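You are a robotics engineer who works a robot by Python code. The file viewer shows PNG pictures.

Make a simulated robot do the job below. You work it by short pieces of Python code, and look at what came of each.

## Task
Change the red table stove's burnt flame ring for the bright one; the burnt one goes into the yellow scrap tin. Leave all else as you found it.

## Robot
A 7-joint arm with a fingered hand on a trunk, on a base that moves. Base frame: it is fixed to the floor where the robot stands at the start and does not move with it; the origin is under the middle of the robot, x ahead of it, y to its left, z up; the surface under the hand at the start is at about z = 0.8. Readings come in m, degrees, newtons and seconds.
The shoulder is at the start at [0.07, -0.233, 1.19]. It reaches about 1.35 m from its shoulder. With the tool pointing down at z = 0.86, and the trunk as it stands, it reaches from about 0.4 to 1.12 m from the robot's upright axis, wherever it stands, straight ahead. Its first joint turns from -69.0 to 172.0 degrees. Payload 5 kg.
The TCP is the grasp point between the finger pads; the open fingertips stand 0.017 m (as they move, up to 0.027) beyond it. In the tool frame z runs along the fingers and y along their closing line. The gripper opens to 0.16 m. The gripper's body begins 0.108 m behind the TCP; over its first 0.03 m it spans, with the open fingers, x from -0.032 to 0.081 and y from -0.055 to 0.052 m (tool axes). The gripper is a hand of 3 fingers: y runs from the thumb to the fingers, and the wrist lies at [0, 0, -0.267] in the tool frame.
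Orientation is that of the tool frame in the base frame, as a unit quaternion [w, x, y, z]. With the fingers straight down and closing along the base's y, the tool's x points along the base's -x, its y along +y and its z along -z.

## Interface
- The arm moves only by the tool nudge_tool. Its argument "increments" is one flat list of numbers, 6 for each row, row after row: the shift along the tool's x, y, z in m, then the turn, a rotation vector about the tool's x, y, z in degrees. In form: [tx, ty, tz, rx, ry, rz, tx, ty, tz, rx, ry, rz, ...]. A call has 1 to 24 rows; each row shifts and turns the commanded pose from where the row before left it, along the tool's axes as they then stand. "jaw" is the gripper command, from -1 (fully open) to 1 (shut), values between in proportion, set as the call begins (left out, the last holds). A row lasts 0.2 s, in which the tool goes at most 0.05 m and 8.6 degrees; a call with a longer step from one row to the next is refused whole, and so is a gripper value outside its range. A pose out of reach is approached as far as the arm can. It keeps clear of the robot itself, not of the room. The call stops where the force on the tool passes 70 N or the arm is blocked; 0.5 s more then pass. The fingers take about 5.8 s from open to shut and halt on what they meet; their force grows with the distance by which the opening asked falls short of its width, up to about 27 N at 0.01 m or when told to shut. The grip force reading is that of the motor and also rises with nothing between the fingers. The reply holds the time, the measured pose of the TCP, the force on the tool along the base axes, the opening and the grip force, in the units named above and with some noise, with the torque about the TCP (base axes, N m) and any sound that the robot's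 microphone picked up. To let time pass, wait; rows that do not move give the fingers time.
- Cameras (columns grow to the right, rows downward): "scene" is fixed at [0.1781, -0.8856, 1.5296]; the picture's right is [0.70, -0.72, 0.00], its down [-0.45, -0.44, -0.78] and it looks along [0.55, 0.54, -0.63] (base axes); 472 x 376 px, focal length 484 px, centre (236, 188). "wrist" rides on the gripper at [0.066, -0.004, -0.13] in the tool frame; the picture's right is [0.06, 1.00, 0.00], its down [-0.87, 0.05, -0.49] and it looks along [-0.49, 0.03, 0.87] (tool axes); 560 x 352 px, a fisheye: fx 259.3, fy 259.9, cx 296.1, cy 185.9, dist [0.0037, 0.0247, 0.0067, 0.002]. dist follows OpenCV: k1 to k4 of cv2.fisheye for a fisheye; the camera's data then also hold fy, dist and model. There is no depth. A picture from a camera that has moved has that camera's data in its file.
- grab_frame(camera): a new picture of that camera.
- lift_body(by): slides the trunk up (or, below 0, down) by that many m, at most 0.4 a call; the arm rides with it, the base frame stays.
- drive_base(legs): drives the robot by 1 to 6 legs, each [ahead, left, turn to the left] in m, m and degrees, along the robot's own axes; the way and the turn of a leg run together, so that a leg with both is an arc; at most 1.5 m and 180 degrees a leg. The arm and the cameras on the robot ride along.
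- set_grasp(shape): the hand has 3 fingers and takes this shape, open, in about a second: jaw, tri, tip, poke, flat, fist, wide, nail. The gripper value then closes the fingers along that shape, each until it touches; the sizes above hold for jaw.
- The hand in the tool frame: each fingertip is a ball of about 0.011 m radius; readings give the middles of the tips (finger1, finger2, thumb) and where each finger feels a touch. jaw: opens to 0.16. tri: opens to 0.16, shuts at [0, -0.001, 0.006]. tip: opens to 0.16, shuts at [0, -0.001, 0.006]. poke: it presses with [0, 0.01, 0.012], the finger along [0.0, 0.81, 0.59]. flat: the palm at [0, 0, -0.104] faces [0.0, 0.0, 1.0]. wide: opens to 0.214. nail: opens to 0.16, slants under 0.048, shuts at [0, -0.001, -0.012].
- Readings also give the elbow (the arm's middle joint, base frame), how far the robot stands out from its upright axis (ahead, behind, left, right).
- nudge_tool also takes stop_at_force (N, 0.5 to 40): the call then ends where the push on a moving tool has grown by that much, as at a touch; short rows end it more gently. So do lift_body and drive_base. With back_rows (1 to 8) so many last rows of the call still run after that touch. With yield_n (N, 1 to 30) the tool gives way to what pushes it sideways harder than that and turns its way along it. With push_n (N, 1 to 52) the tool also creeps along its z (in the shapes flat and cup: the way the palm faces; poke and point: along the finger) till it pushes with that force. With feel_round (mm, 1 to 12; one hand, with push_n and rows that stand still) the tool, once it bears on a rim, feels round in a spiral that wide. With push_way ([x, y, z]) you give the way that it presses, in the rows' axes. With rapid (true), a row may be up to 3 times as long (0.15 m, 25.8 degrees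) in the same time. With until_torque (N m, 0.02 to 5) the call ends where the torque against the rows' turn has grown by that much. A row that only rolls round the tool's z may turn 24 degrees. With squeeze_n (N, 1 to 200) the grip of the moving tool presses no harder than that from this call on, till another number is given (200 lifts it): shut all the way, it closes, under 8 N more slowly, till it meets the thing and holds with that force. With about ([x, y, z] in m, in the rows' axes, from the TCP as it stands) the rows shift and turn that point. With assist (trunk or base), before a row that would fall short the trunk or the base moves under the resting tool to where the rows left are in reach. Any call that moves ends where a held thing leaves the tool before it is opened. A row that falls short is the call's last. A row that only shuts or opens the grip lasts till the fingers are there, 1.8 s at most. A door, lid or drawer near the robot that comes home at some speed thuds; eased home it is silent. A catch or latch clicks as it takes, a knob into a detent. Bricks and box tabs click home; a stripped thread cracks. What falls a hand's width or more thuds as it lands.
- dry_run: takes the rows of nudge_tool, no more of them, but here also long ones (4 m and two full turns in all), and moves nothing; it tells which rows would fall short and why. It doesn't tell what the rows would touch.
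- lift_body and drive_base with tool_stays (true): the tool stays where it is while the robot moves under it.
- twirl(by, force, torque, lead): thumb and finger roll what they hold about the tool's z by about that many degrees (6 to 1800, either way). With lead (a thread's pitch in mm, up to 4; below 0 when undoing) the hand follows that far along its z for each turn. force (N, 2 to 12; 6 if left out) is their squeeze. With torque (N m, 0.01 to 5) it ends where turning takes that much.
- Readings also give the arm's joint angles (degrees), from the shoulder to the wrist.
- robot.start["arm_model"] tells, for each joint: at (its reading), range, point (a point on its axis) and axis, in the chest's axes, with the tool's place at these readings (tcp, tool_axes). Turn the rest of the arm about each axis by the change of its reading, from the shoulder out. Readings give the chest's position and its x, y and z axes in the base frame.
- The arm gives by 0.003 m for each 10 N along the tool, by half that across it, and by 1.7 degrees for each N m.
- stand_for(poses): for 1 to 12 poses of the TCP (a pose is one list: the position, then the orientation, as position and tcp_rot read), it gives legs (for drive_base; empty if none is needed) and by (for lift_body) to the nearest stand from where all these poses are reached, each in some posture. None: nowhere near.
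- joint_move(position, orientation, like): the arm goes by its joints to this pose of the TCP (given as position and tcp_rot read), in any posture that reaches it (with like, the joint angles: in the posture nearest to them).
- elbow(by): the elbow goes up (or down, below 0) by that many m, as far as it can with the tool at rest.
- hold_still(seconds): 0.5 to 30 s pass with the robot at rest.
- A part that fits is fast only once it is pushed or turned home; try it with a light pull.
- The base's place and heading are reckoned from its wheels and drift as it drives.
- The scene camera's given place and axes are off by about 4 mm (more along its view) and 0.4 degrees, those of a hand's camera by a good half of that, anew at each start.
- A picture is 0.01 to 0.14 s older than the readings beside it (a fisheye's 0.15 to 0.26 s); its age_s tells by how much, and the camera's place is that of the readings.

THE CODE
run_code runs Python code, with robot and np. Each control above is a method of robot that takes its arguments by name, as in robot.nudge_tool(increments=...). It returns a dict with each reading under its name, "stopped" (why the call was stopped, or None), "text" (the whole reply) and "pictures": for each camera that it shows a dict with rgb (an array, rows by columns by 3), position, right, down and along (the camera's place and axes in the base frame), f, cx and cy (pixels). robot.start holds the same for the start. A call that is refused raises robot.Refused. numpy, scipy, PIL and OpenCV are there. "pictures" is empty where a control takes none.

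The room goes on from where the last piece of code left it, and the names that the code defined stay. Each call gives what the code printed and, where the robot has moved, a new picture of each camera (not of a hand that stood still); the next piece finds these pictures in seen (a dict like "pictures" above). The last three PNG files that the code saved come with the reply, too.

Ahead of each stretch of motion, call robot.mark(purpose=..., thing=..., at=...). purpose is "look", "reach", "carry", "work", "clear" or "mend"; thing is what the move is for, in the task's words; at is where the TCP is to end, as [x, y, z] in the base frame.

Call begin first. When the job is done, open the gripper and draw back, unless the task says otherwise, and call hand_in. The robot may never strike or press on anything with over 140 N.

Request:
begin()

```text
The code runs in /workdir/runs/start0.
clock: 0.0
position: [0.6047, -0.5267, 1.0422]
tcp_rot: [0.0, 0.0, 1.0, 0.0]
wrist_force: [0.4, 0.5, 0.1]
moment: [-0.02, 0.02, 0.0]
opening: 0.1601
grip_force: 0.0
shape: jaw
fingertips: [[0.0147, 0.09, 0.0071], [-0.0149, 0.0903, 0.007], [0.0001, -0.0918, 0.0049]]
joint angles: [-16.9, 127.3, 16.0, 116.2, -68.7, 29.1, 42.7]
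elbow: [0.2044, -0.6723, 1.5129]
trunk travel left (down, up): [-0.58, 0.36]
robot x, y, heading: [0.0016, 0.0003, 0.0]
stands out: [0.667, 0.28, 0.28, 0.783]
chest position: [0.0039, -0.0066, 1.1893]
chest axes: [[1.0, 0.0, -0.0029], [0.0, 1.0, 0.0053], [0.0029, -0.0053, 1.0]]
at 0 s; pictures: scene, wrist
```

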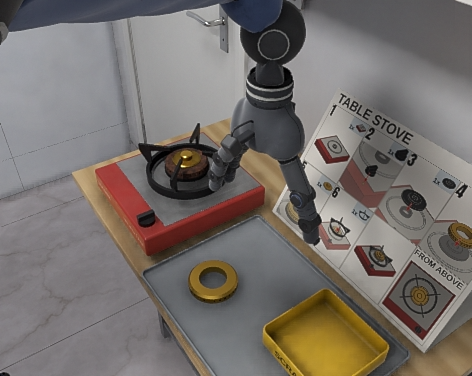

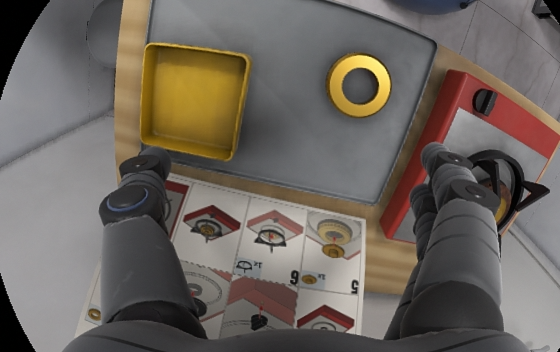

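```python
from PIL import Image
import cv2
print(robot.start.keys())
P=robot.start['pictures']
for k,v in P.items():
    print(k,{a:(b if a!='rgb' else b.shape) for a,b in v.items()})
print(robot.start['arm_model'])
def save(img,name,box=None,s=3):
    im=Image.fromarray(np.asarray(img).astype(np.uint8))
    if box: im=im.crop(box)
    im=im.resize((int(im.width*s),int(im.height*s)),Image.BICUBIC)
    im.save(name)
save(P['scene']['rgb'],'a.png',(270,80,472,360),5)
save(P['scene']['rgb'],'b.png',(80,100,290,320),5)
save(P['wrist']['rgb'],'c.png',None,3)
```

```text
dict_keys(['stopped', 'text', 'clock', 'position', 'tcp_rot', 'wrist_force', 'moment', 'opening', 'grip_force', 'shape', 'fingertips', 'joint angles', 'elbow', 'trunk travel left (down, up)', 'robot x, y, heading', 'stands out', 'chest position', 'chest axes', 'pictures', 'arm_model'])
scene {'position': array([ 0.1781, -0.8856,  1.5296]), 'right': array([ 0.6989, -0.7152,  0.    ]), 'down': array([-0.452 , -0.4416, -0.7751]), 'along': array([ 0.5544,  0.5417, -0.6319]), 'f': 483.7, 'cx': 236.0, 'cy': 188.0, 'age_s': 0.05, 'rgb': (376, 472, 3)}
wrist {'position': array([ 0.5383, -0.531 ,  1.1724]), 'right': array([-0.0613,  0.9981, -0.    ]), 'down': array([0.8705, 0.0535, 0.4892]), 'along': array([ 0.4882,  0.03  , -0.8722]), 'f': 259.3, 'cx': 296.1, 'cy': 185.9, 'fy': 259.9, 'dist': array([0.0037, 0.0247, 0.0067, 0.002 ]), 'model': 'fisheye', 'age_s': 0.201, 'rgb': (352, 560, 3)}
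{'at': [-16.87, 127.3, 15.96, 116.17, -68.7, 29.05, 42.7], 'range': [[-66.0, 170.0], [-23.0, 147.0], [-147.0, 147.0], [2.0, 144.0], [-84.0, 84.0], [-115.0, 115.0], [-172.0, 172.0]], 'point': [[0.0666, -0.1389, 0.0015], [0.0666, -0.2268, 0.0019], [0.096, -0.3603, 0.1004], [0.2015, -0.6656, 0.3277], [0.5657, -0.4781, 0.2112], [0.5971, -0.5125, 0.1293], [0.5973, -0.5131, 0.0743]], 'axis': [[0.0, -1.0, 0.0053], [-0.9578, 0.0016, 0.2875], [0.1742, -0.7924, 0.5846], [-0.0435, 0.5869, 0.8085], [0.5903, -0.6378, 0.4948], [0.7352, 0.6778, -0.0033], [0.0047, -0.01, -0.9999]], 'slides': [False, False, False, False, False, False, False], 'tcp': [0.5983, -0.5152, -0.1374], 'tool_axes': [[-1.0, 0.0004, -0.0047], [0.0004, 0.9999, -0.01], [0.0047, -0.01, -0.9999]]}
at 0 s; pictures: a.png, b.png, c.png
```

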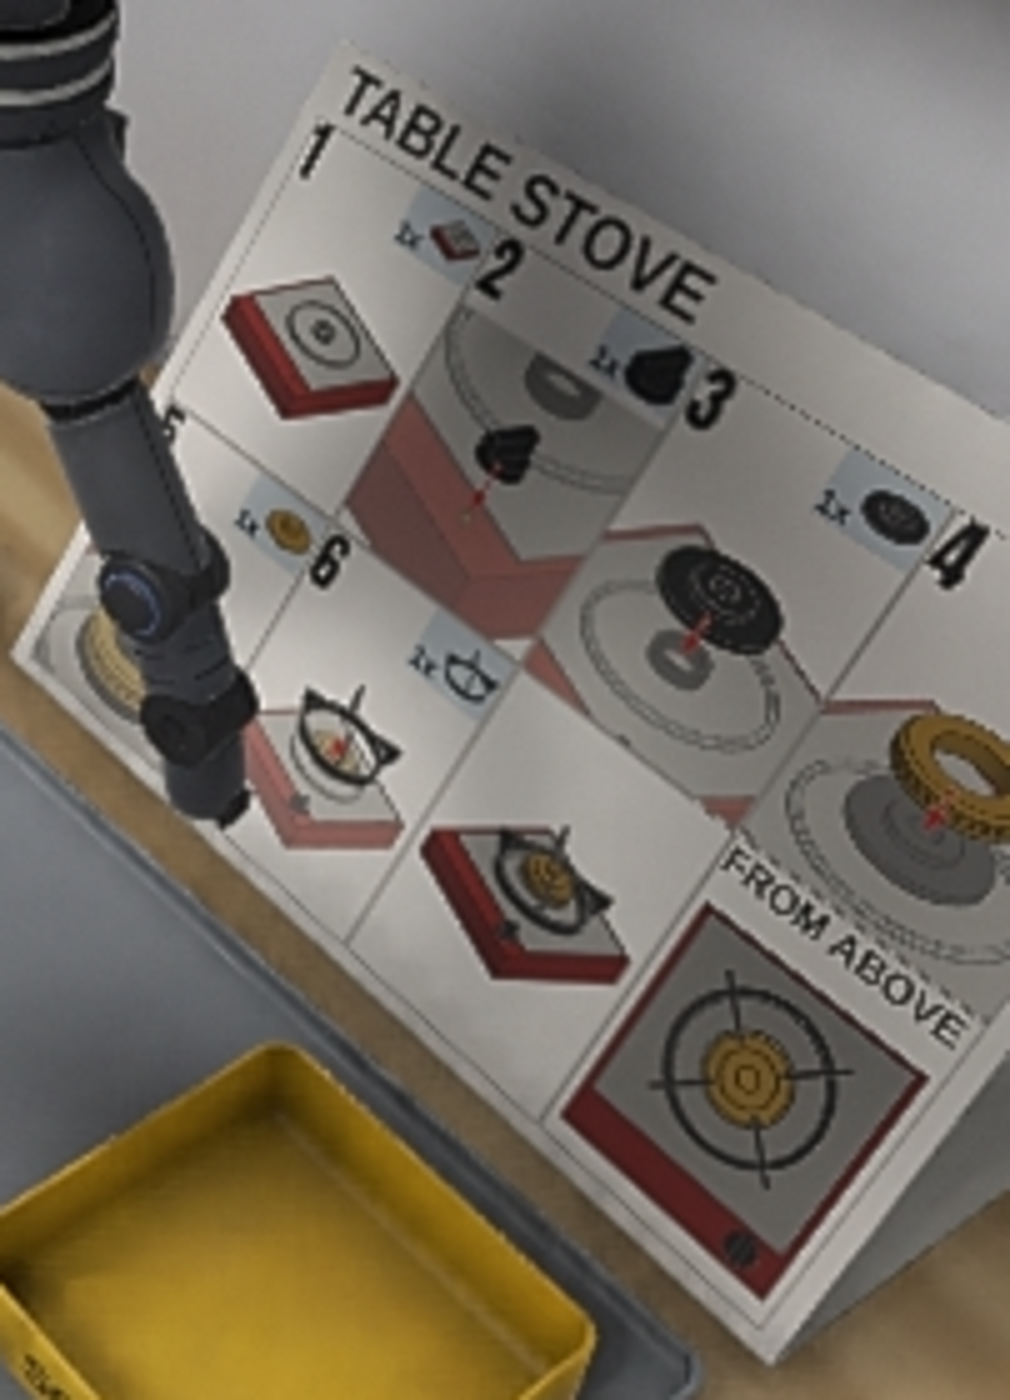

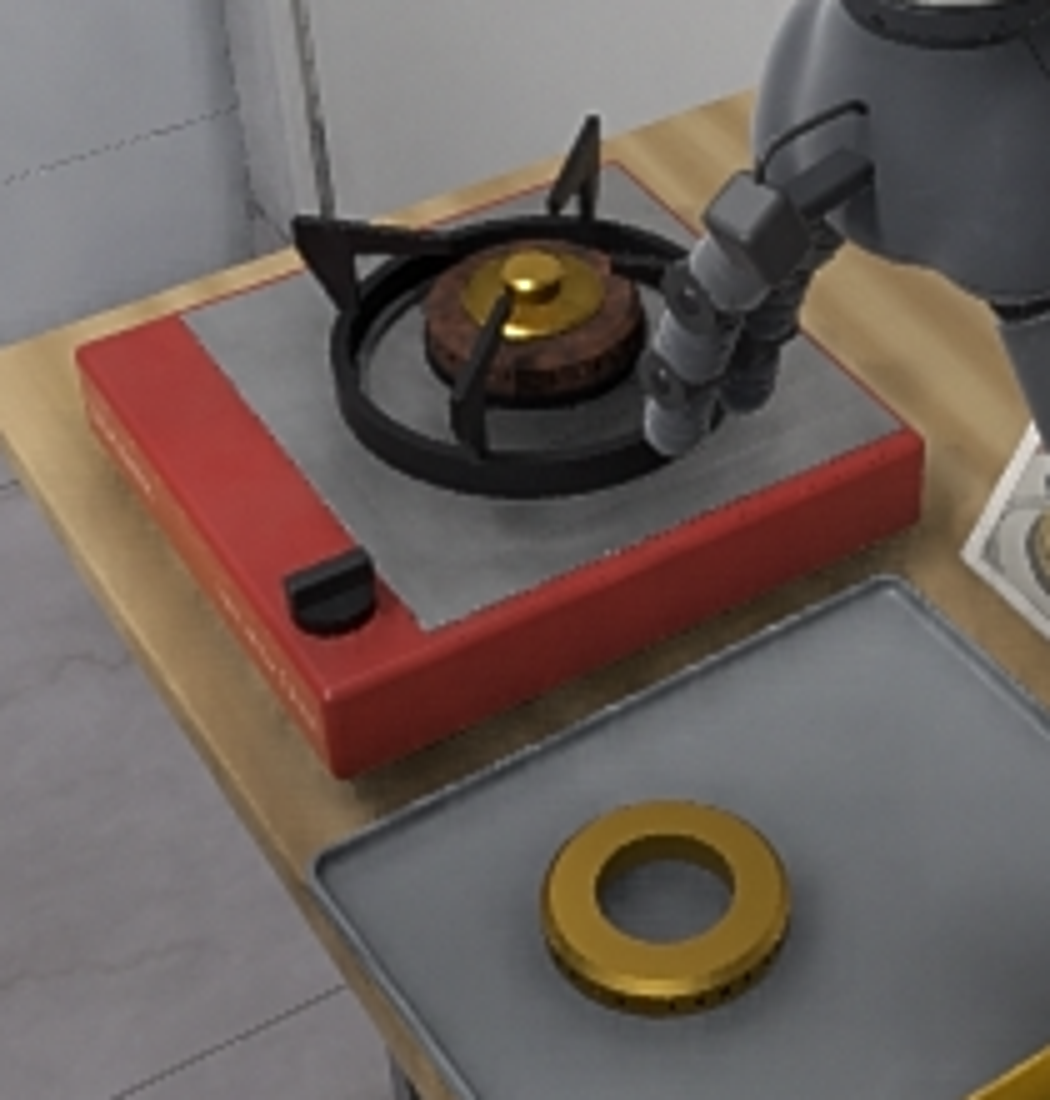

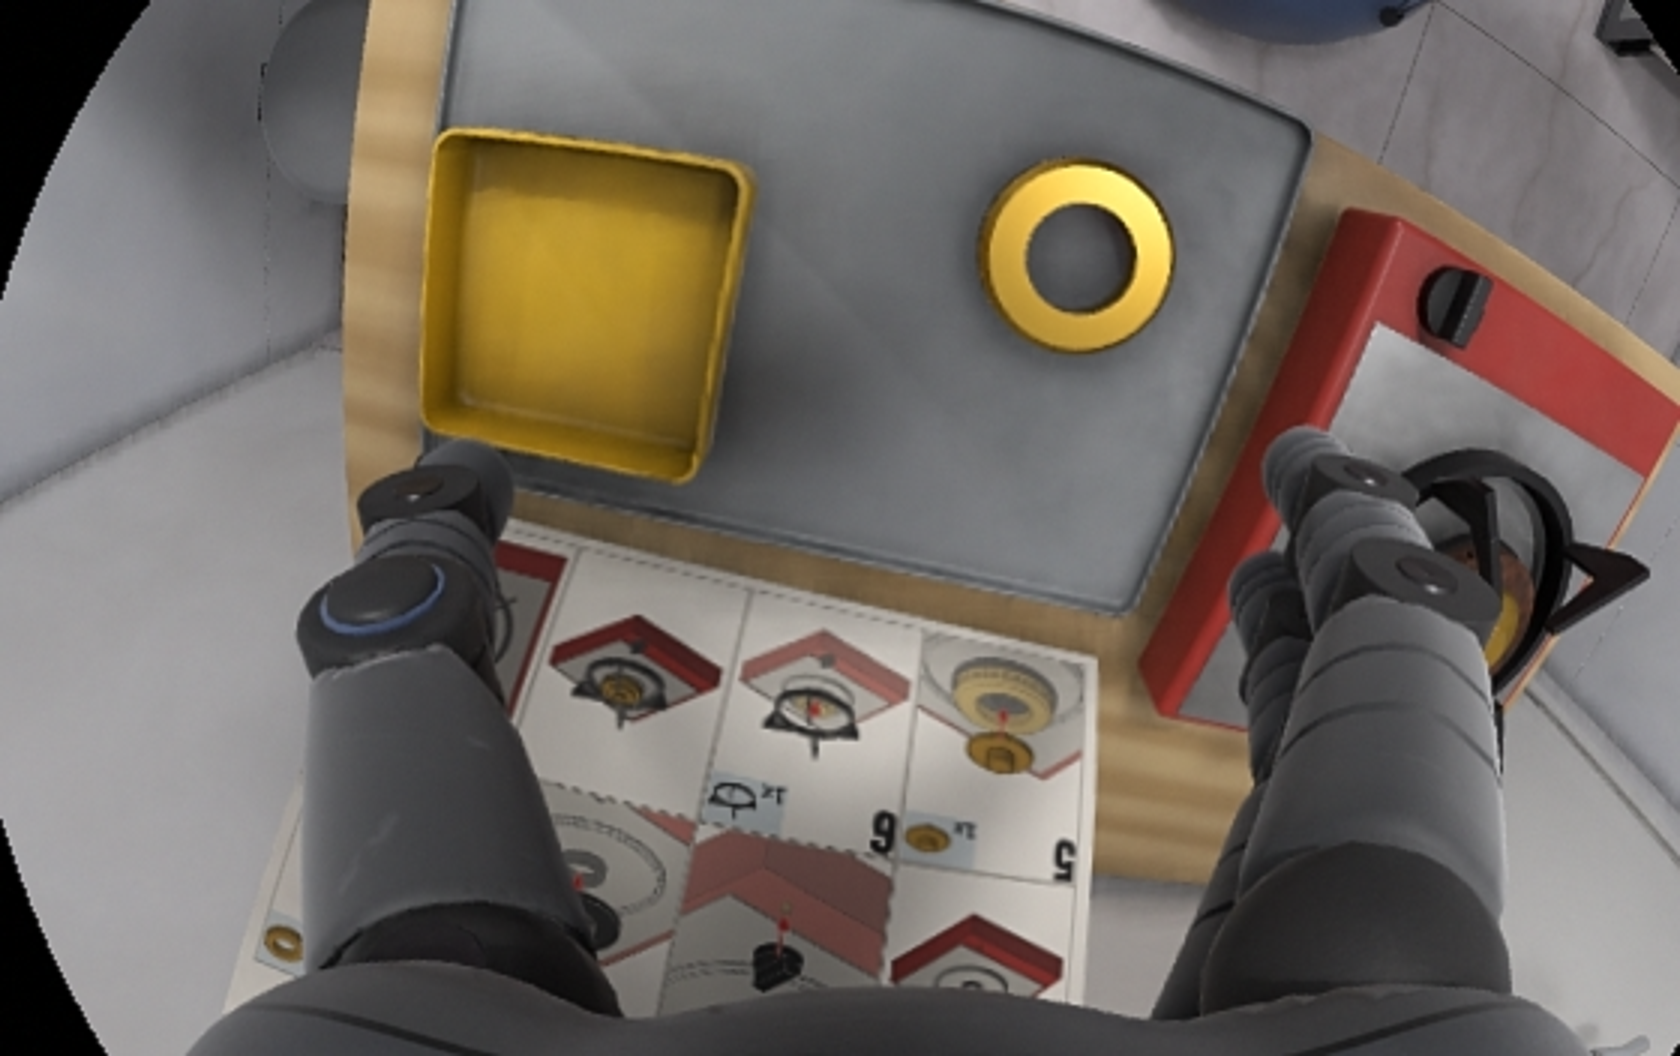

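```python
from scipy.spatial.transform import Rotation as R
def ray(c,u,v):
    if c.get('model')=='fisheye':
        K=np.array([[c['f'],0,c['cx']],[0,c['fy'],c['cy']],[0,0,1.]])
        xd=(u-c['cx'])/c['f']; yd=(v-c['cy'])/c['fy']
        td=np.hypot(xd,yd); t=td; k=c['dist']
        for _ in range(20):
            t=td/(1+k[0]*t**2+k[1]*t**4+k[2]*t**6+k[3]*t**8)
        d=np.array([xd/td*np.sin(t),yd/td*np.sin(t),np.cos(t)]) if td>1e-9 else np.array([0,0,1.])
    else:
        d=np.array([(u-c['cx'])/c['f'],(v-c['cy'])/c['f'],1.])
    w=d[0]*np.array(c['right'])+d[1]*np.array(c['down'])+d[2]*np.array(c['along'])
    return w/np.linalg.norm(w)
def proj(c,p):
    p=np.atleast_2d(p)-c['position']
    x=p@c['right'];y=p@c['down'];z=p@c['along']
    if c.get('model')=='fisheye':
        r=np.hypot(x,y)+1e-12;t=np.arctan2(r,z);k=c['dist']
        td=t*(1+k[0]*t**2+k[1]*t**4+k[2]*t**6+k[3]*t**8)
        return np.stack([c['cx']+c['f']*td*x/r,c['cy']+c['fy']*td*y/r],1)
    return np.stack([c['cx']+c['f']*x/z,c['cy']+c['f']*y/z],1)
def onz(c,u,v,z):
    d=ray(c,u,v);return c['position']+d*(z-c['position'][2])/d[2]
def tri(*obs):
    A=np.zeros((3,3));b=np.zeros(3)
    for c,u,v in obs:
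        d=ray(c,u,v);M=np.eye(3)-np.outer(d,d);A+=M;b+=M@c['position']
    p=np.linalg.solve(A,b)
    e=[np.linalg.norm(np.cross(p-c['position'],ray(c,u,v))) for c,u,v in obs]
    return np.round(p,4),np.round(e,4)
def avg(cam,n=8):
    fs=[robot.grab_frame(camera=cam)['pictures'][cam] for _ in range(n)]
    c=dict(fs[-1]);c['rgb']=np.mean([f['rgb'].astype(float) for f in fs],0)
    return c
S0=avg('scene');W0=avg('wrist')
def crop(c,name,box,s=6,gamma=1,grid=10,pts=None):
    from PIL import ImageDraw
    img=255*(np.clip(np.asarray(c['rgb'],float),0,255)/255)**gamma
    im=Image.fromarray(img.astype(np.uint8)).crop(box)
    im=im.resize((im.width*s,im.height*s),Image.BICUBIC)
    d=ImageDraw.Draw(im)
    if grid:
        for u in range((box[0]//grid+1)*grid,box[2],grid):
            x=(u-box[0]+.5)*s; d.line([(x,0),(x,8)],fill=(0,255,0)); d.text((x-8,10),str(u),fill=(0,255,0))
        for v in range((box[1]//grid+1)*grid,box[3],grid):
            y=(v-box[1]+.5)*s; d.line([(0,y),(8,y)],fill=(0,255,0)); d.text((10,y-5),str(v),fill=(0,255,0))
    if pts is not None:
        cols=[(0,255,255),(255,0,255),(0,255,0),(255,255,255),(255,128,0),(80,120,255)]
        for i,pp in enumerate(pts):
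            for u,v in proj(c,pp):
                x=(u-box[0]+.5)*s;y=(v-box[1]+.5)*s
                d.ellipse([x-1.2,y-1.2,x+1.2,y+1.2],fill=cols[i%6])
    im.save(name)
crop(S0,'a.png',(125,110,245,215),10,0.7)
crop(W0,'b.png',(420,120,560,260),8,0.7)
crop(W0,'c.png',(170,190,380,330),7,1)
print(robot.grab_frame(camera='scene')['text'])
```

```text
taken
at 0 s; pictures: a.png, b.png, c.png
```

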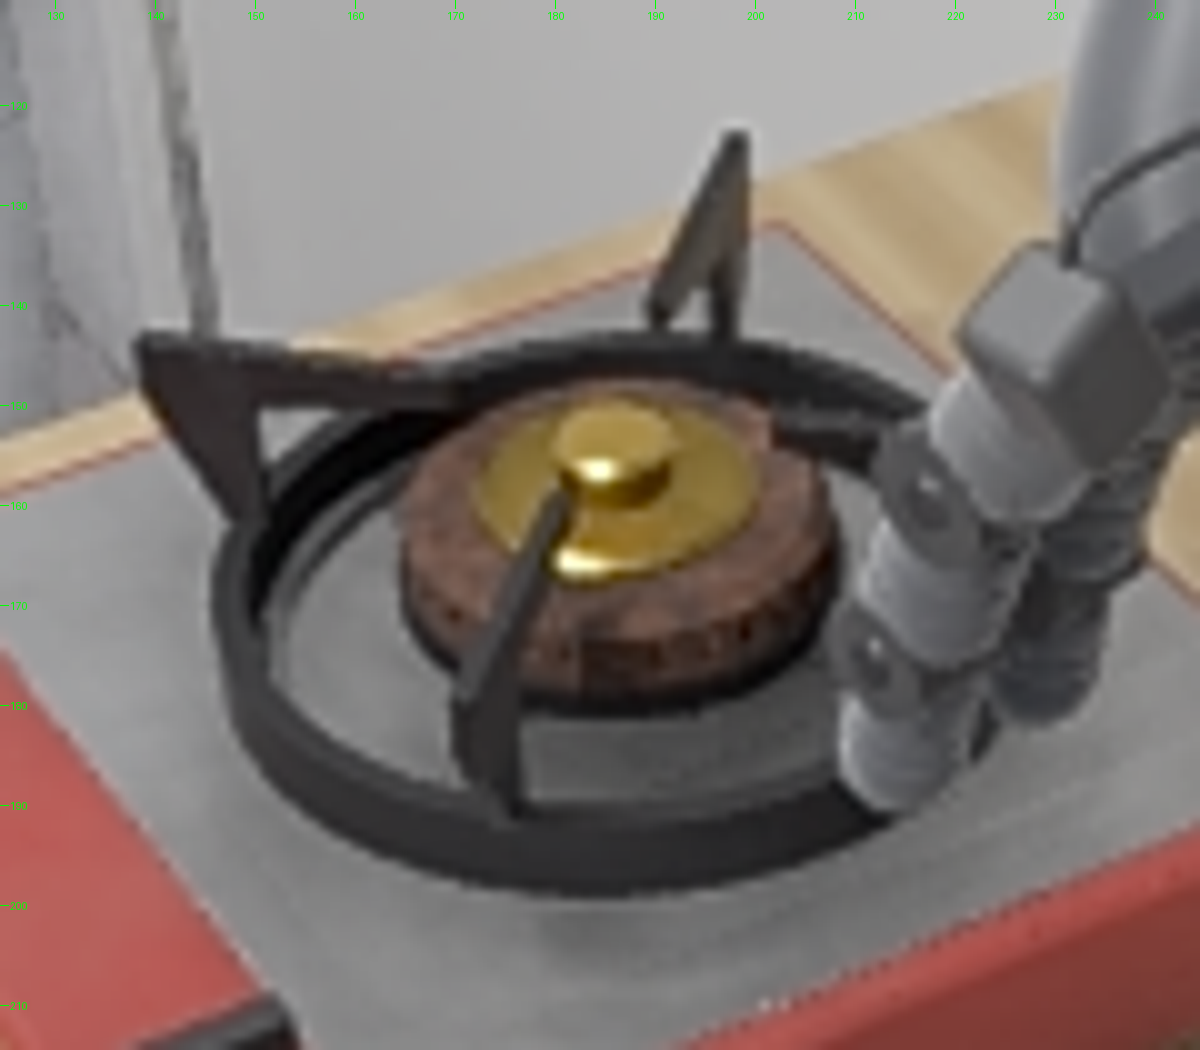

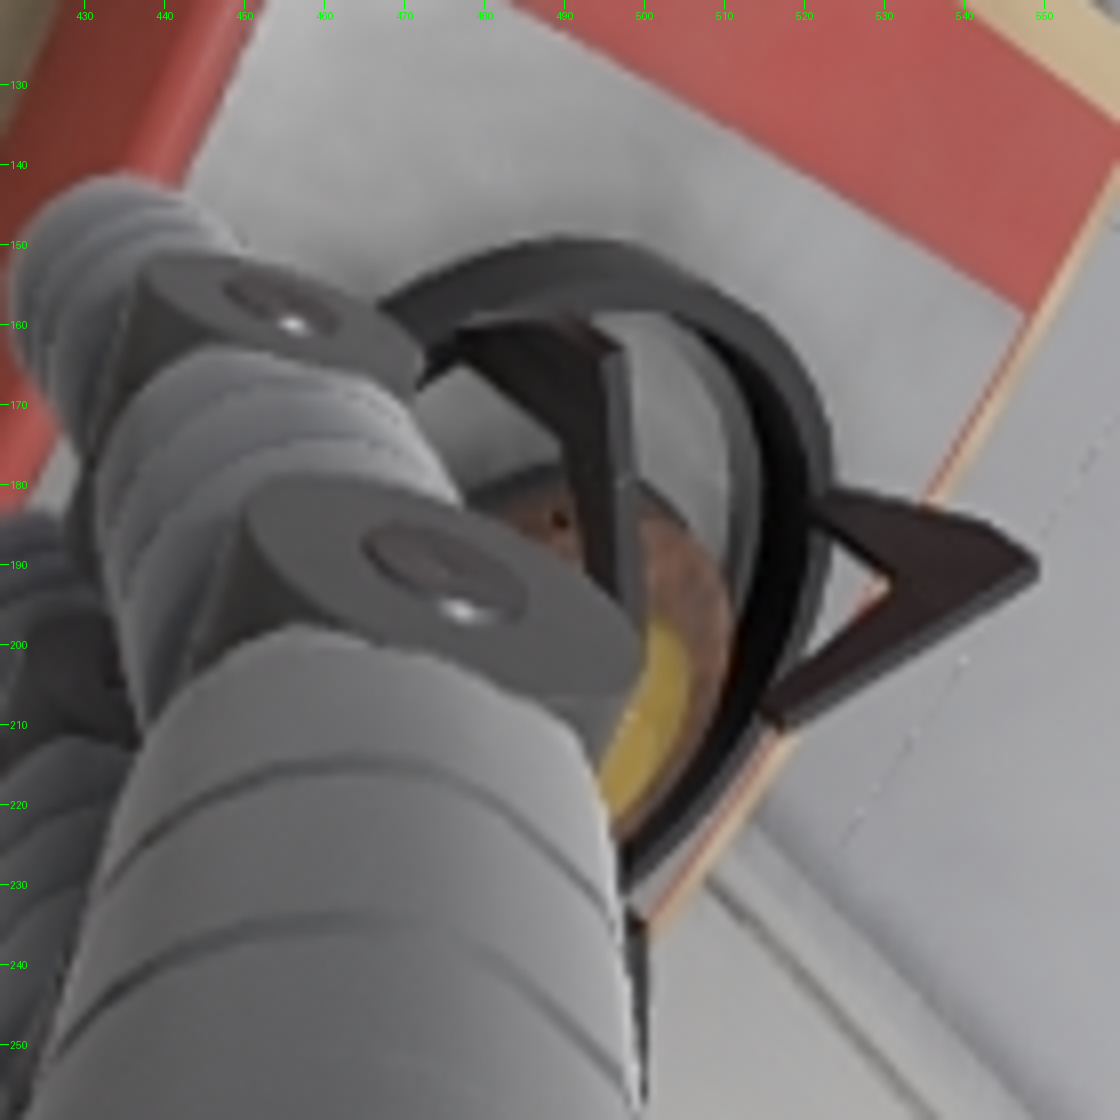

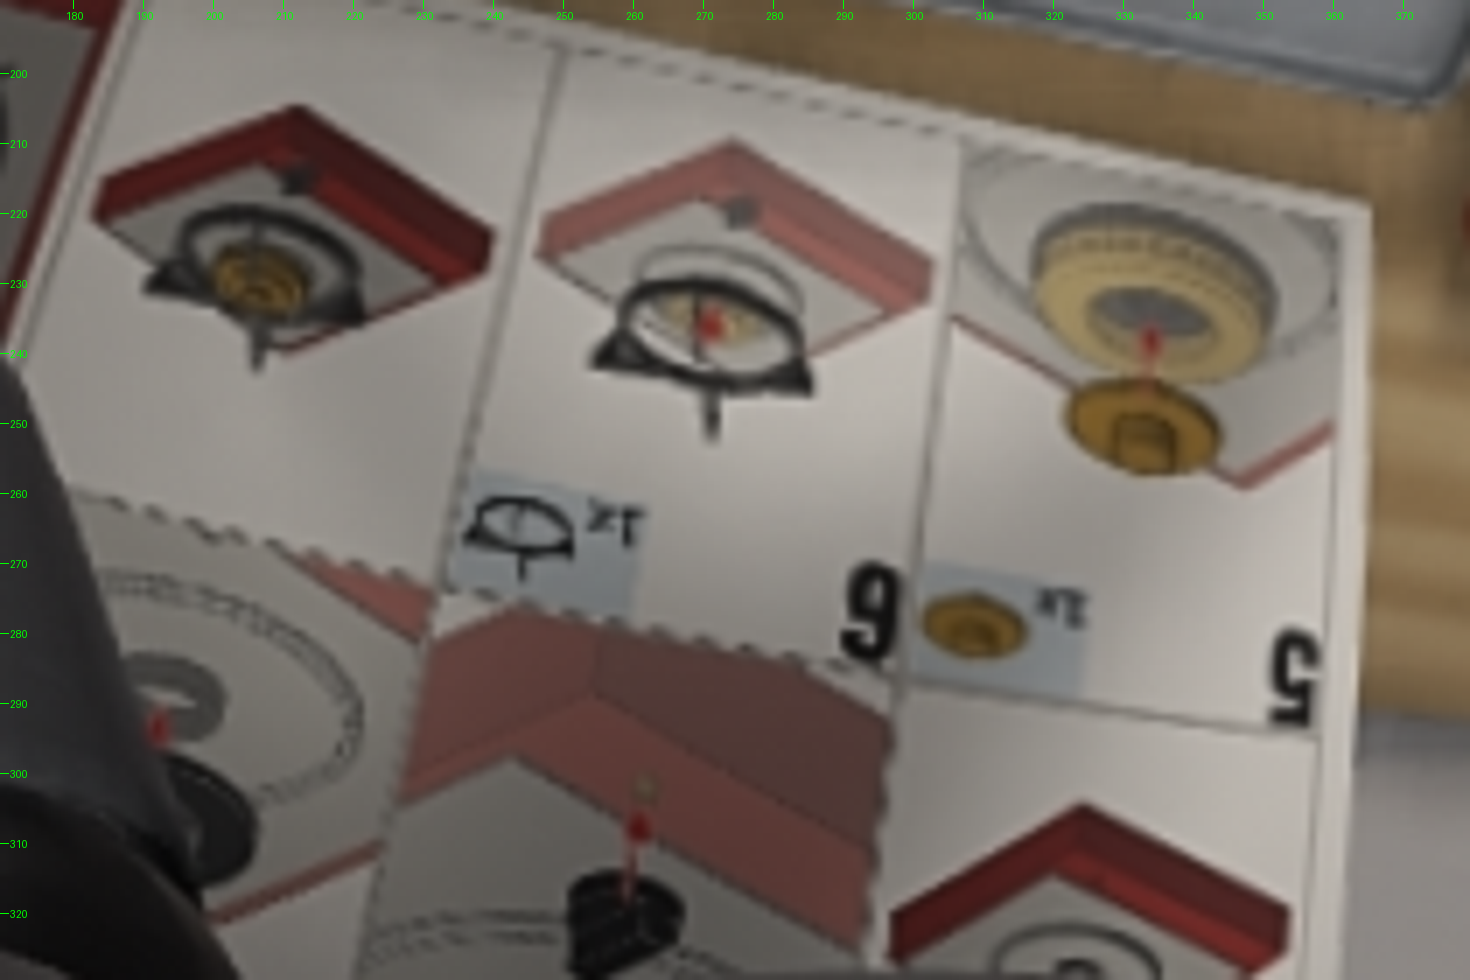

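```python
crop(S0,'a.png',(80,130,290,320),6,0.8)
crop(W0,'b.png',(310,20,560,250),5,0.8)
crop(S0,'c.png',(230,190,472,376),5,0.8)
```

```text
at 0 s; pictures: a.png, b.png, c.png
```

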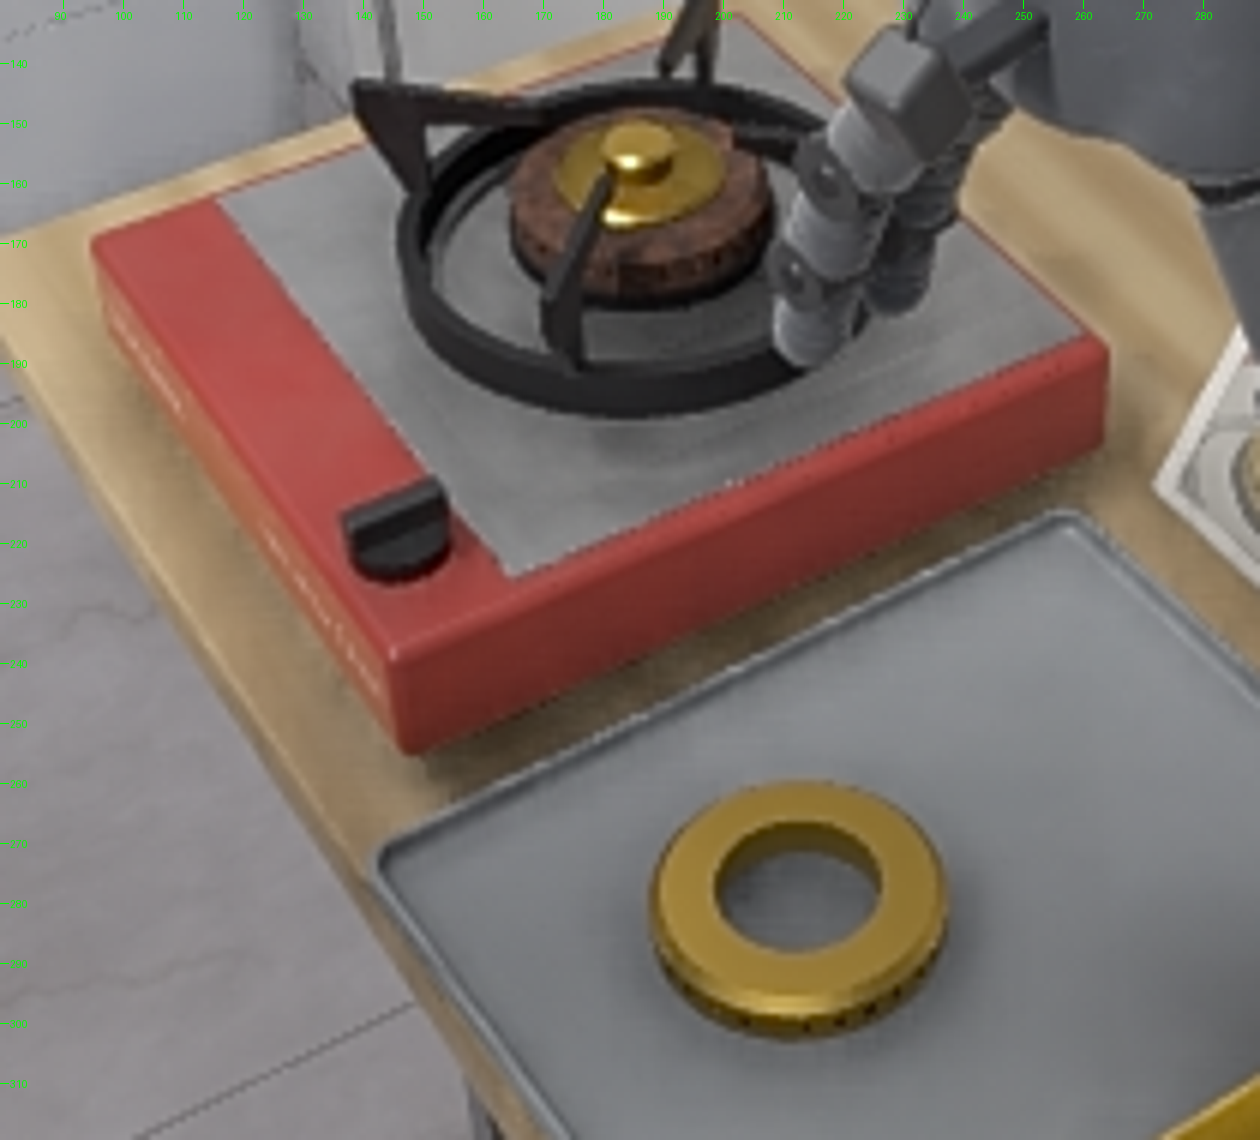

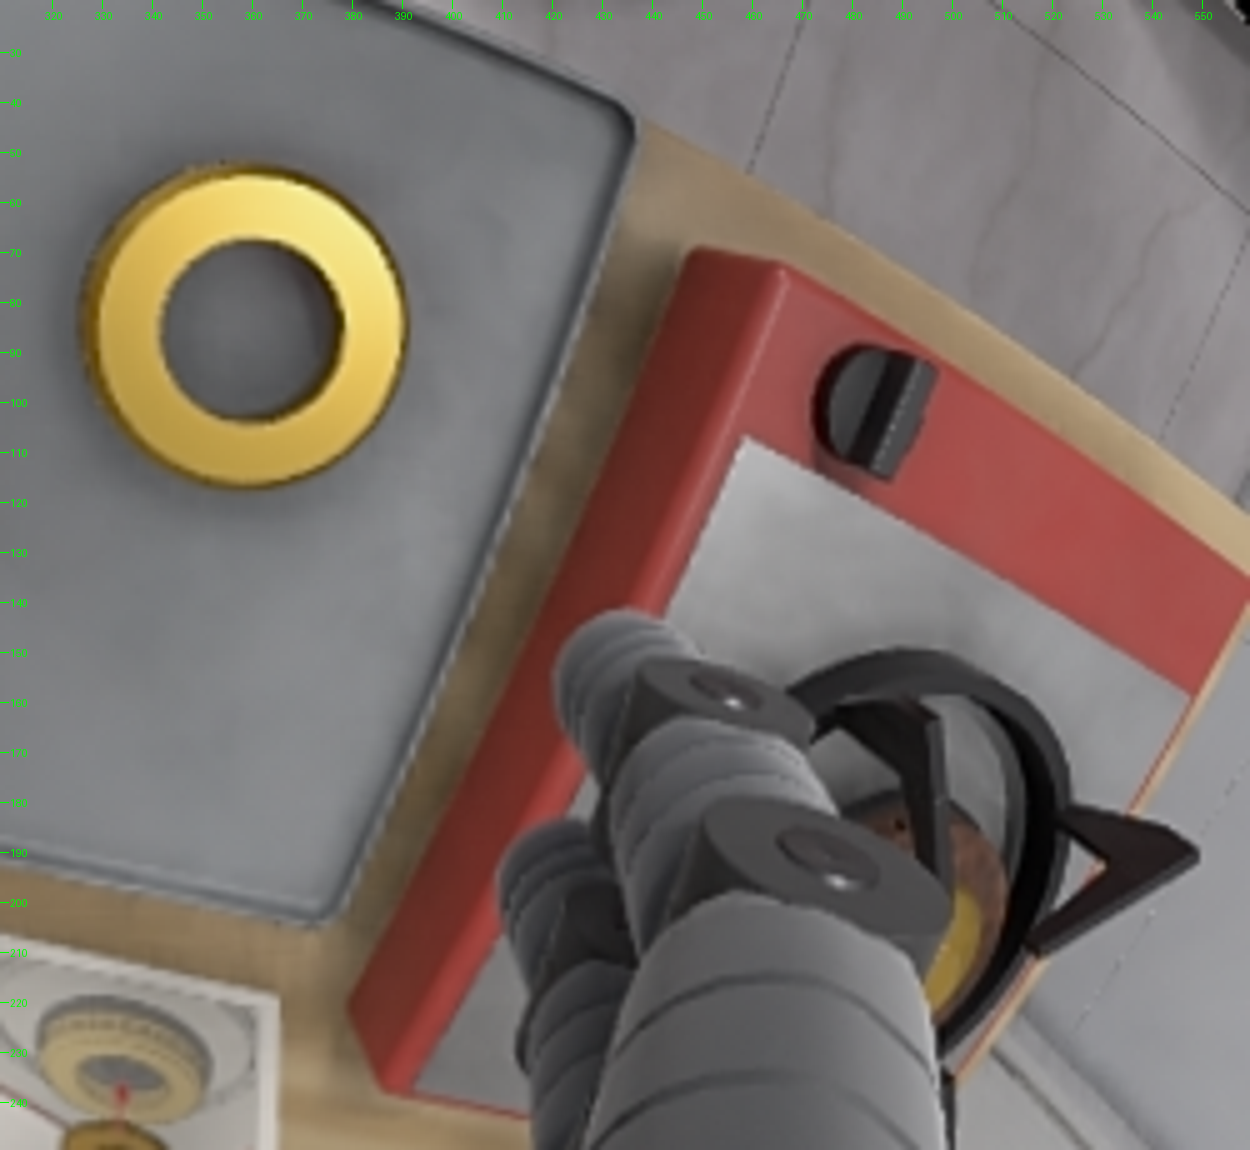

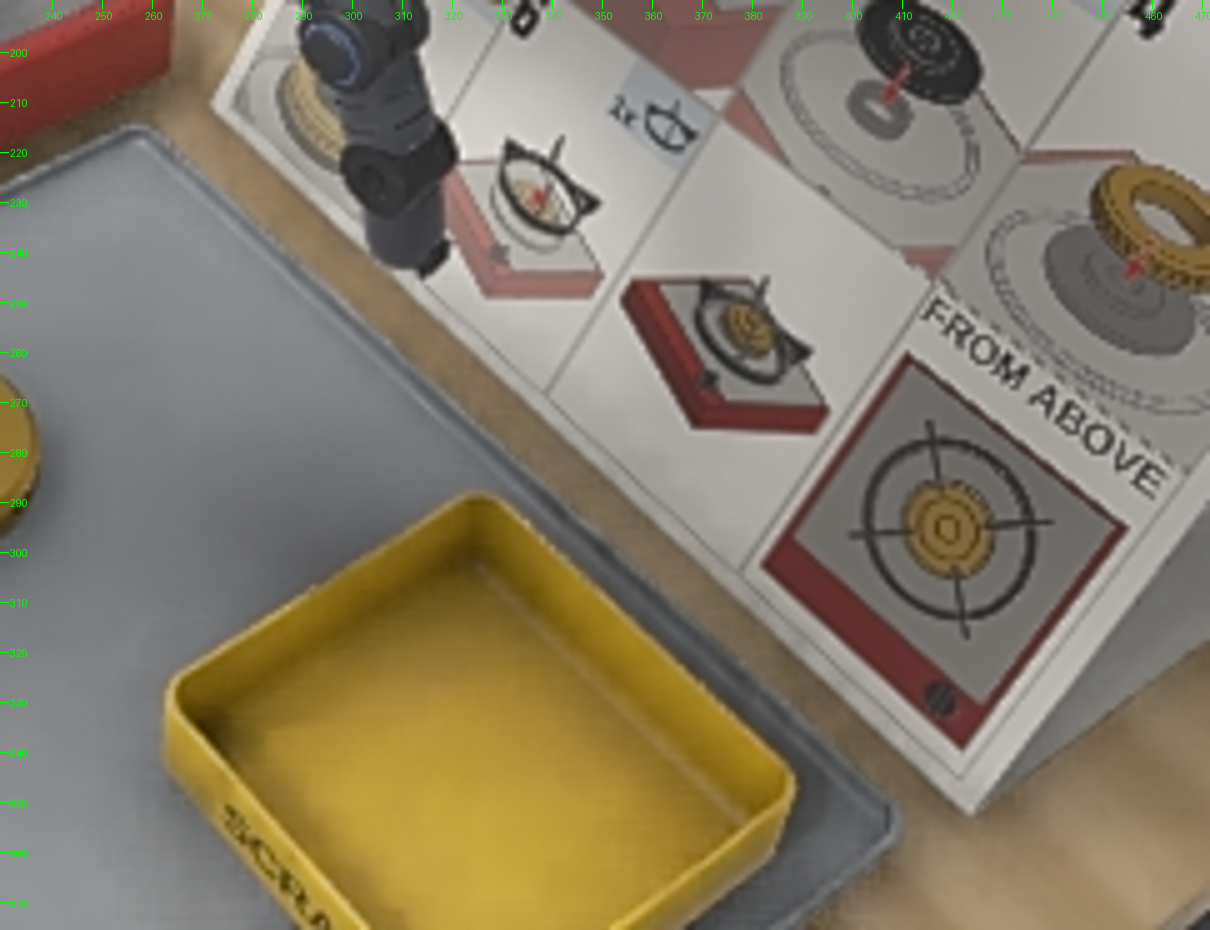

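```python
def s(x,y): return (S0,80+x/6-.5,130+y/6-.5)
def w(x,y): return (W0,310+x/5-.5,20+y/5-.5)
def s2(x,y): return (S0,230+x/5-.5,190+y/5-.5)
def w3(x,y): return (W0,x/3-.5,y/3-.5)
L={'plate fr':(s(508,577),w(745,436)),'plate fl':(s(214,201),w(1192,697)),'plate br':(s(1086,336),w(414,1087)),
'ring top':(s(798,886),w(252,331)),'prong L out':(s(353,82),w(1199,853)),'prong near out':(s(548,297),w(936,716)),
'tray fl':(s(378,858),w(632,112)),'tray bl':(s(1068,511),w(322,923)),'sheet':(s(1154,486),w(279,997)),
'tin bl':(s2(480,494),w3(690,480)),'tin fl':(s2(168,692),w3(748,170)),'tin br':(s2(793,785),w3(424,420))}
for k,v in L.items(): print(k,*tri(*v))
```

```text
plate fr [ 0.574  -0.3073  0.8694] [0.0054 0.0054]
plate fl [ 0.6344 -0.0442  0.8522] [0.0061 0.0061]
plate br [ 0.7653 -0.3801  0.9043] [0.002 0.002]
ring top [ 0.5718 -0.4435  0.8344] [0.0026 0.0026]
prong L out [ 0.6677 -0.1019  0.9191] [0.0061 0.0061]
prong near out [ 0.6241 -0.2741  0.9379] [0.0054 0.0054]
tray fl [ 0.4928 -0.3344  0.8213] [0.0045 0.0045]
tray bl [ 0.7387 -0.401   0.856 ] [0.0008 0.0008]
sheet [ 0.7777 -0.4046  0.8435] [0.0012 0.0012]
tin bl [ 0.6821 -0.6139  0.8521] [0.0003 0.0003]
tin fl [ 0.5451 -0.5881  0.8496] [0.0008 0.0008]
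tin br [ 0.6568 -0.7531  0.8496] [0.0016 0.0016]
at 0 s; pictures: none, as the robot has not moved
```

```python
from PIL import ImageDraw
def ortho(c,name,z,xr,yr,res=0.001,gamma=0.8,step=0.05,pts=None):
    # picture: up=+x, left=+y
    xs=np.arange(xr[1],xr[0],-res);ys=np.arange(yr[1],yr[0],-res)
    X,Y=np.meshgrid(xs,ys,indexing='ij')
    uv=proj(c,np.stack([X.ravel(),Y.ravel(),np.full(X.size,z)],1)).reshape(*X.shape,2).astype(np.float32)
    img=(255*(np.asarray(c['rgb'],float)/255)**gamma).astype(np.uint8)
    o=cv2.remap(img,uv[...,0],uv[...,1],cv2.INTER_CUBIC)
    im=Image.fromarray(o);d=ImageDraw.Draw(im)
    gx=np.arange(np.ceil(xr[0]/step)*step,xr[1],step);gy=np.arange(np.ceil(yr[0]/step)*step,yr[1],step)
    for x in gx:
        d.text((2,(xr[1]-x)/res-5),'%.2f'%x,fill=(0,255,0))
        for y in gy:
            a,b=(yr[1]-y)/res,(xr[1]-x)/res
            d.line([(a-3,b),(a+3,b)],fill=(0,255,0));d.line([(a,b-3),(a,b+3)],fill=(0,255,0))
    for y in gy: d.text(((yr[1]-y)/res-12,2),'%.2f'%y,fill=(0,255,0))
    if pts is not None:
        cols=[(0,255,255),(255,0,255),(0,255,0),(255,255,255),(255,128,0),(80,120,255)]
        for i,pp in enumerate(pts):
            for p in np.atleast_2d(pp):
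                a,b=(yr[1]-p[1])/res,(xr[1]-p[0])/res
                d.ellipse([a-1.2,b-1.2,a+1.2,b+1.2],fill=cols[i%6])
    im.save(name)
ortho(S0,'a.png',0.805,(0.35,1.2),(-0.95,0.15))
ortho(W0,'b.png',0.805,(0.35,1.2),(-0.95,0.15))
def Rq(q): return R.from_quat([q[1],q[2],q[3],q[0]])
def tips(r): return np.array(r['position'])+Rq(r['tcp_rot']).apply(np.array(r['fingertips']))
print(tips(robot.start));print(proj(S0,tips(robot.start)));print(proj(W0,tips(robot.start)))
```

```text
[[ 0.59   -0.4367  1.0351]
 [ 0.6196 -0.4364  1.0352]
 [ 0.6046 -0.6185  1.0373]]
[[215.53139173 187.30524361]
 [228.32405153 179.10844886]
 [310.80314443 237.50895864]]
[[439.18528593 158.90877803]
 [427.0199592  198.6860813 ]
 [152.05385693 165.27251314]]
at 0 s; pictures: a.png, b.png
```

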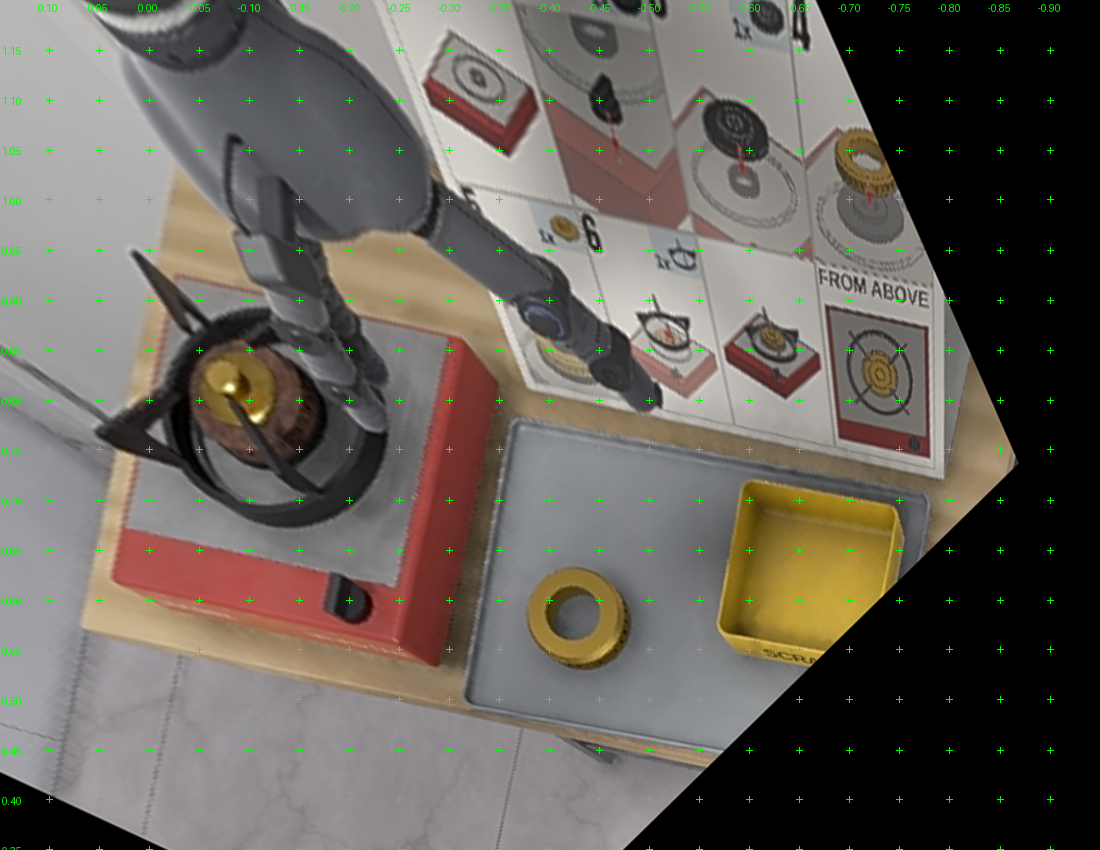

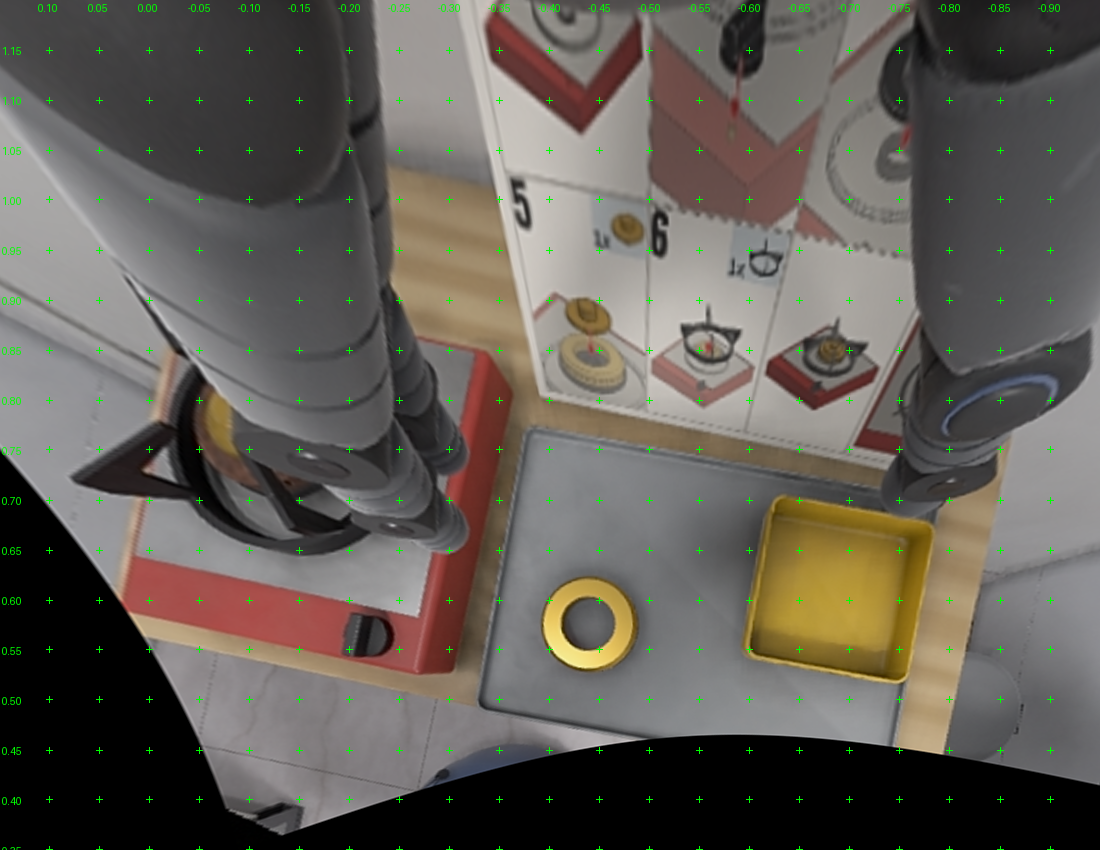

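```python
from scipy.optimize import least_squares
def circ(cx,cy,z,r,n=72):
    a=np.linspace(0,2*np.pi,n,endpoint=False);return np.stack([cx+r*np.cos(a),cy+r*np.sin(a),np.full(n,z)],1)
def fitc(P):
    P=np.array(P)[:,:2];A=np.c_[2*P,np.ones(len(P))];s_=np.linalg.lstsq(A,(P**2).sum(1),rcond=None)[0]
    r=np.sqrt(s_[2]+s_[0]**2+s_[1]**2);return np.round([s_[0],s_[1],r,np.std(np.linalg.norm(P-s_[:2],axis=1))],4)
def s3(x,y): return (S0,125+x/10-.5,110+y/10-.5)
for z in (0.86,0.87,0.88,0.89):
    print(z,fitc([onz(*s3(*p),z) for p in [(210,600),(225,535),(340,415),(480,355),(620,330),(780,345),(915,400),(600,832),(400,795),(780,812)]],),
      [np.round(onz(*s3(*p),z+.04)[:2],3) for p in [(137,338),(737,131),(460,700),(565,485),(655,305)]])
for z in (0.85,0.86,0.87):
    for k in ['plate fr','plate fl','plate br']: print(z,k,onz(*L[k][0],z).round(3),onz(*L[k][1],z).round(3))
```

```text
0.86 [ 0.7441 -0.1745  0.0962  0.0015] [array([ 0.689, -0.069]), array([ 0.848, -0.1  ]), array([ 0.654, -0.227]), array([ 0.72 , -0.184]), array([ 0.783, -0.144])]
0.87 [ 0.7357 -0.1851  0.0948  0.0014] [array([ 0.681, -0.081]), array([ 0.837, -0.113]), array([ 0.647, -0.238]), array([ 0.712, -0.195]), array([ 0.773, -0.156])]
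0.88 [ 0.7272 -0.1957  0.0933  0.0014] [array([ 0.673, -0.094]), array([ 0.827, -0.125]), array([ 0.639, -0.248]), array([ 0.703, -0.206]), array([ 0.763, -0.168])]
0.89 [ 0.7188 -0.2063  0.0919  0.0014] [array([ 0.665, -0.107]), array([ 0.816, -0.138]), array([ 0.632, -0.259]), array([ 0.695, -0.218]), array([ 0.754, -0.18 ])]
0.85 plate fr [ 0.586 -0.283  0.85 ] [ 0.578 -0.3    0.85 ]
0.85 plate fl [ 0.641 -0.032  0.85 ] [ 0.632 -0.051  0.85 ]
0.85 plate br [ 0.819 -0.336  0.85 ] [ 0.808 -0.349  0.85 ]
0.86 plate fr [ 0.58  -0.292  0.86 ] [ 0.576 -0.307  0.86 ]
0.86 plate fl [ 0.634 -0.045  0.86 ] [ 0.629 -0.066  0.86 ]
0.86 plate br [ 0.81  -0.344  0.86 ] [ 0.8   -0.355  0.86 ]
0.87 plate fr [ 0.574 -0.301  0.87 ] [ 0.575 -0.314  0.87 ]
0.87 plate fl [ 0.627 -0.057  0.87 ] [ 0.626 -0.081  0.87 ]
0.87 plate br [ 0.8   -0.352  0.87 ] [ 0.792 -0.361  0.87 ]
at 0 s; pictures: none, as the robot has not moved
```

```python
last=robot.start
R0=Rq([0,0,1,0])
def Ryaw(y): return R.from_euler('z',y,degrees=True)*R0
def yaw_of(r):
    return ((Rq(r['tcp_rot'])*R0.inv()).as_rotvec(degrees=True)).round(2)
def show(r):
    print({k:r[k] for k in r if k not in('text','pictures','chest axes','chest position','stands out','robot x, y, heading','tcp_rot','arm_model','trunk travel left (down, up)')},'rot',yaw_of(r))
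def plan(wps,rot=None,vmax=0.04,wmax=7.0,blend=0.03,rspan=(0,1),frm=None,acc=0.016):
    r=frm or last
    p0=np.array(r['position']);Ra=Rq(r['tcp_rot']);Rb=Ra if rot is None else (Ryaw(rot) if np.isscalar(rot) else rot)
    P=[p0]+[np.array(p,float) for p in wps]
    D=[P[0]]
    for i in range(1,len(P)-1):
        a=P[i]-P[i-1];b=P[i+1]-P[i];la=np.linalg.norm(a);lb=np.linalg.norm(b)
        bl=blend[i-1] if not np.isscalar(blend) else blend
        A=P[i]-a/la*min(bl,la/2);B=P[i]+b/lb*min(bl,lb/2)
        for t in np.linspace(0,1,12): D.append((1-t)**2*A+2*t*(1-t)*P[i]+t*t*B)
    D.append(P[-1]);D=np.array(D)
    sl=np.r_[0,np.cumsum(np.linalg.norm(np.diff(D,axis=0),axis=1))];Lt=max(sl[-1],1e-9)
    rv=(Ra.inv()*Rb).as_rotvec(degrees=True);ang=np.linalg.norm(rv)
    for n in range(1,200):
        k=max(vmax/acc,1)
        v=np.array([min(1,(i+.7)/k,(n-i-.3)/k) for i in range(n)]);v/=v.sum()
        if v.max()*Lt<=vmax and v.max()*ang/(rspan[1]-rspan[0])<=wmax: break
    u=np.cumsum(v);rows=[];pp=p0;Rp=Ra
    for t in u:
        p=np.array([np.interp(t*Lt,sl,D[:,j]) for j in range(3)])
        Rn=Ra*R.from_rotvec(rv*np.clip((t-rspan[0])/(rspan[1]-rspan[0]),0,1),degrees=True)
        rows.append(np.r_[Rp.inv().apply(p-pp),(Rp.inv()*Rn).as_rotvec(degrees=True)]);pp=p;Rp=Rn
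    return np.array(rows)
def run(rows,quiet=False,**kw):
    global last
    rows=np.array(rows,float).reshape(-1,6)
    for i in range(0,len(rows),24):
        last=robot.nudge_tool(increments=[float(x) for x in rows[i:i+24].ravel()],**kw)
        if last['stopped']: break
    if not quiet: show(last)
    return last
robot.mark(purpose='reach',thing='pan support',at=[0.715,-0.205,1.01])
last=robot.set_grasp(shape='wide');show(last)
run(plan([[0.715,-0.205,1.01]],-12))
S1=avg('scene');W1=avg('wrist');r1=last
crop(W1,'a.png',(0,0,560,352),3,0.8,20)
crop(S1,'b.png',(0,0,472,376),3,0.8,20)
```

```text
{'stopped': None, 'clock': 0.9, 'position': [0.6047, -0.5268, 1.0418], 'wrist_force': [0.4, 0.5, 0.2], 'moment': [-0.02, 0.0, 0.0], 'opening': 0.2135, 'grip_force': 0.0, 'shape': 'wide', 'fingertips': [[0.015, 0.1174, -0.011], [-0.0156, 0.118, -0.0107], [0.0005, -0.1191, -0.0162]], 'joint angles': [-16.9, 127.3, 15.9, 116.1, -68.7, 29.1, 42.7], 'elbow': [0.2044, -0.6723, 1.5129]} rot [0.11 0.   0.  ]
{'stopped': None, 'clock': 3.6, 'position': [0.7164, -0.2047, 1.01], 'wrist_force': [0.8, 0.1, 0.9], 'moment': [0.01, -0.03, 0.01], 'opening': 0.2138, 'grip_force': 0.2, 'shape': 'wide', 'fingertips': [[0.015, 0.1174, -0.011], [-0.0156, 0.118, -0.0107], [0.0005, -0.1191, -0.0162]], 'joint angles': [-46.8, 146.7, 50.7, 111.9, -65.2, 27.6, 84.3], 'elbow': [0.4414, -0.5171, 1.5056], "joints allow a turn about the tool's z of": [90.0, -250.0]} rot [  0.     0.   -11.93]
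at 4 s; pictures: scene, wrist, a.png, b.png
```

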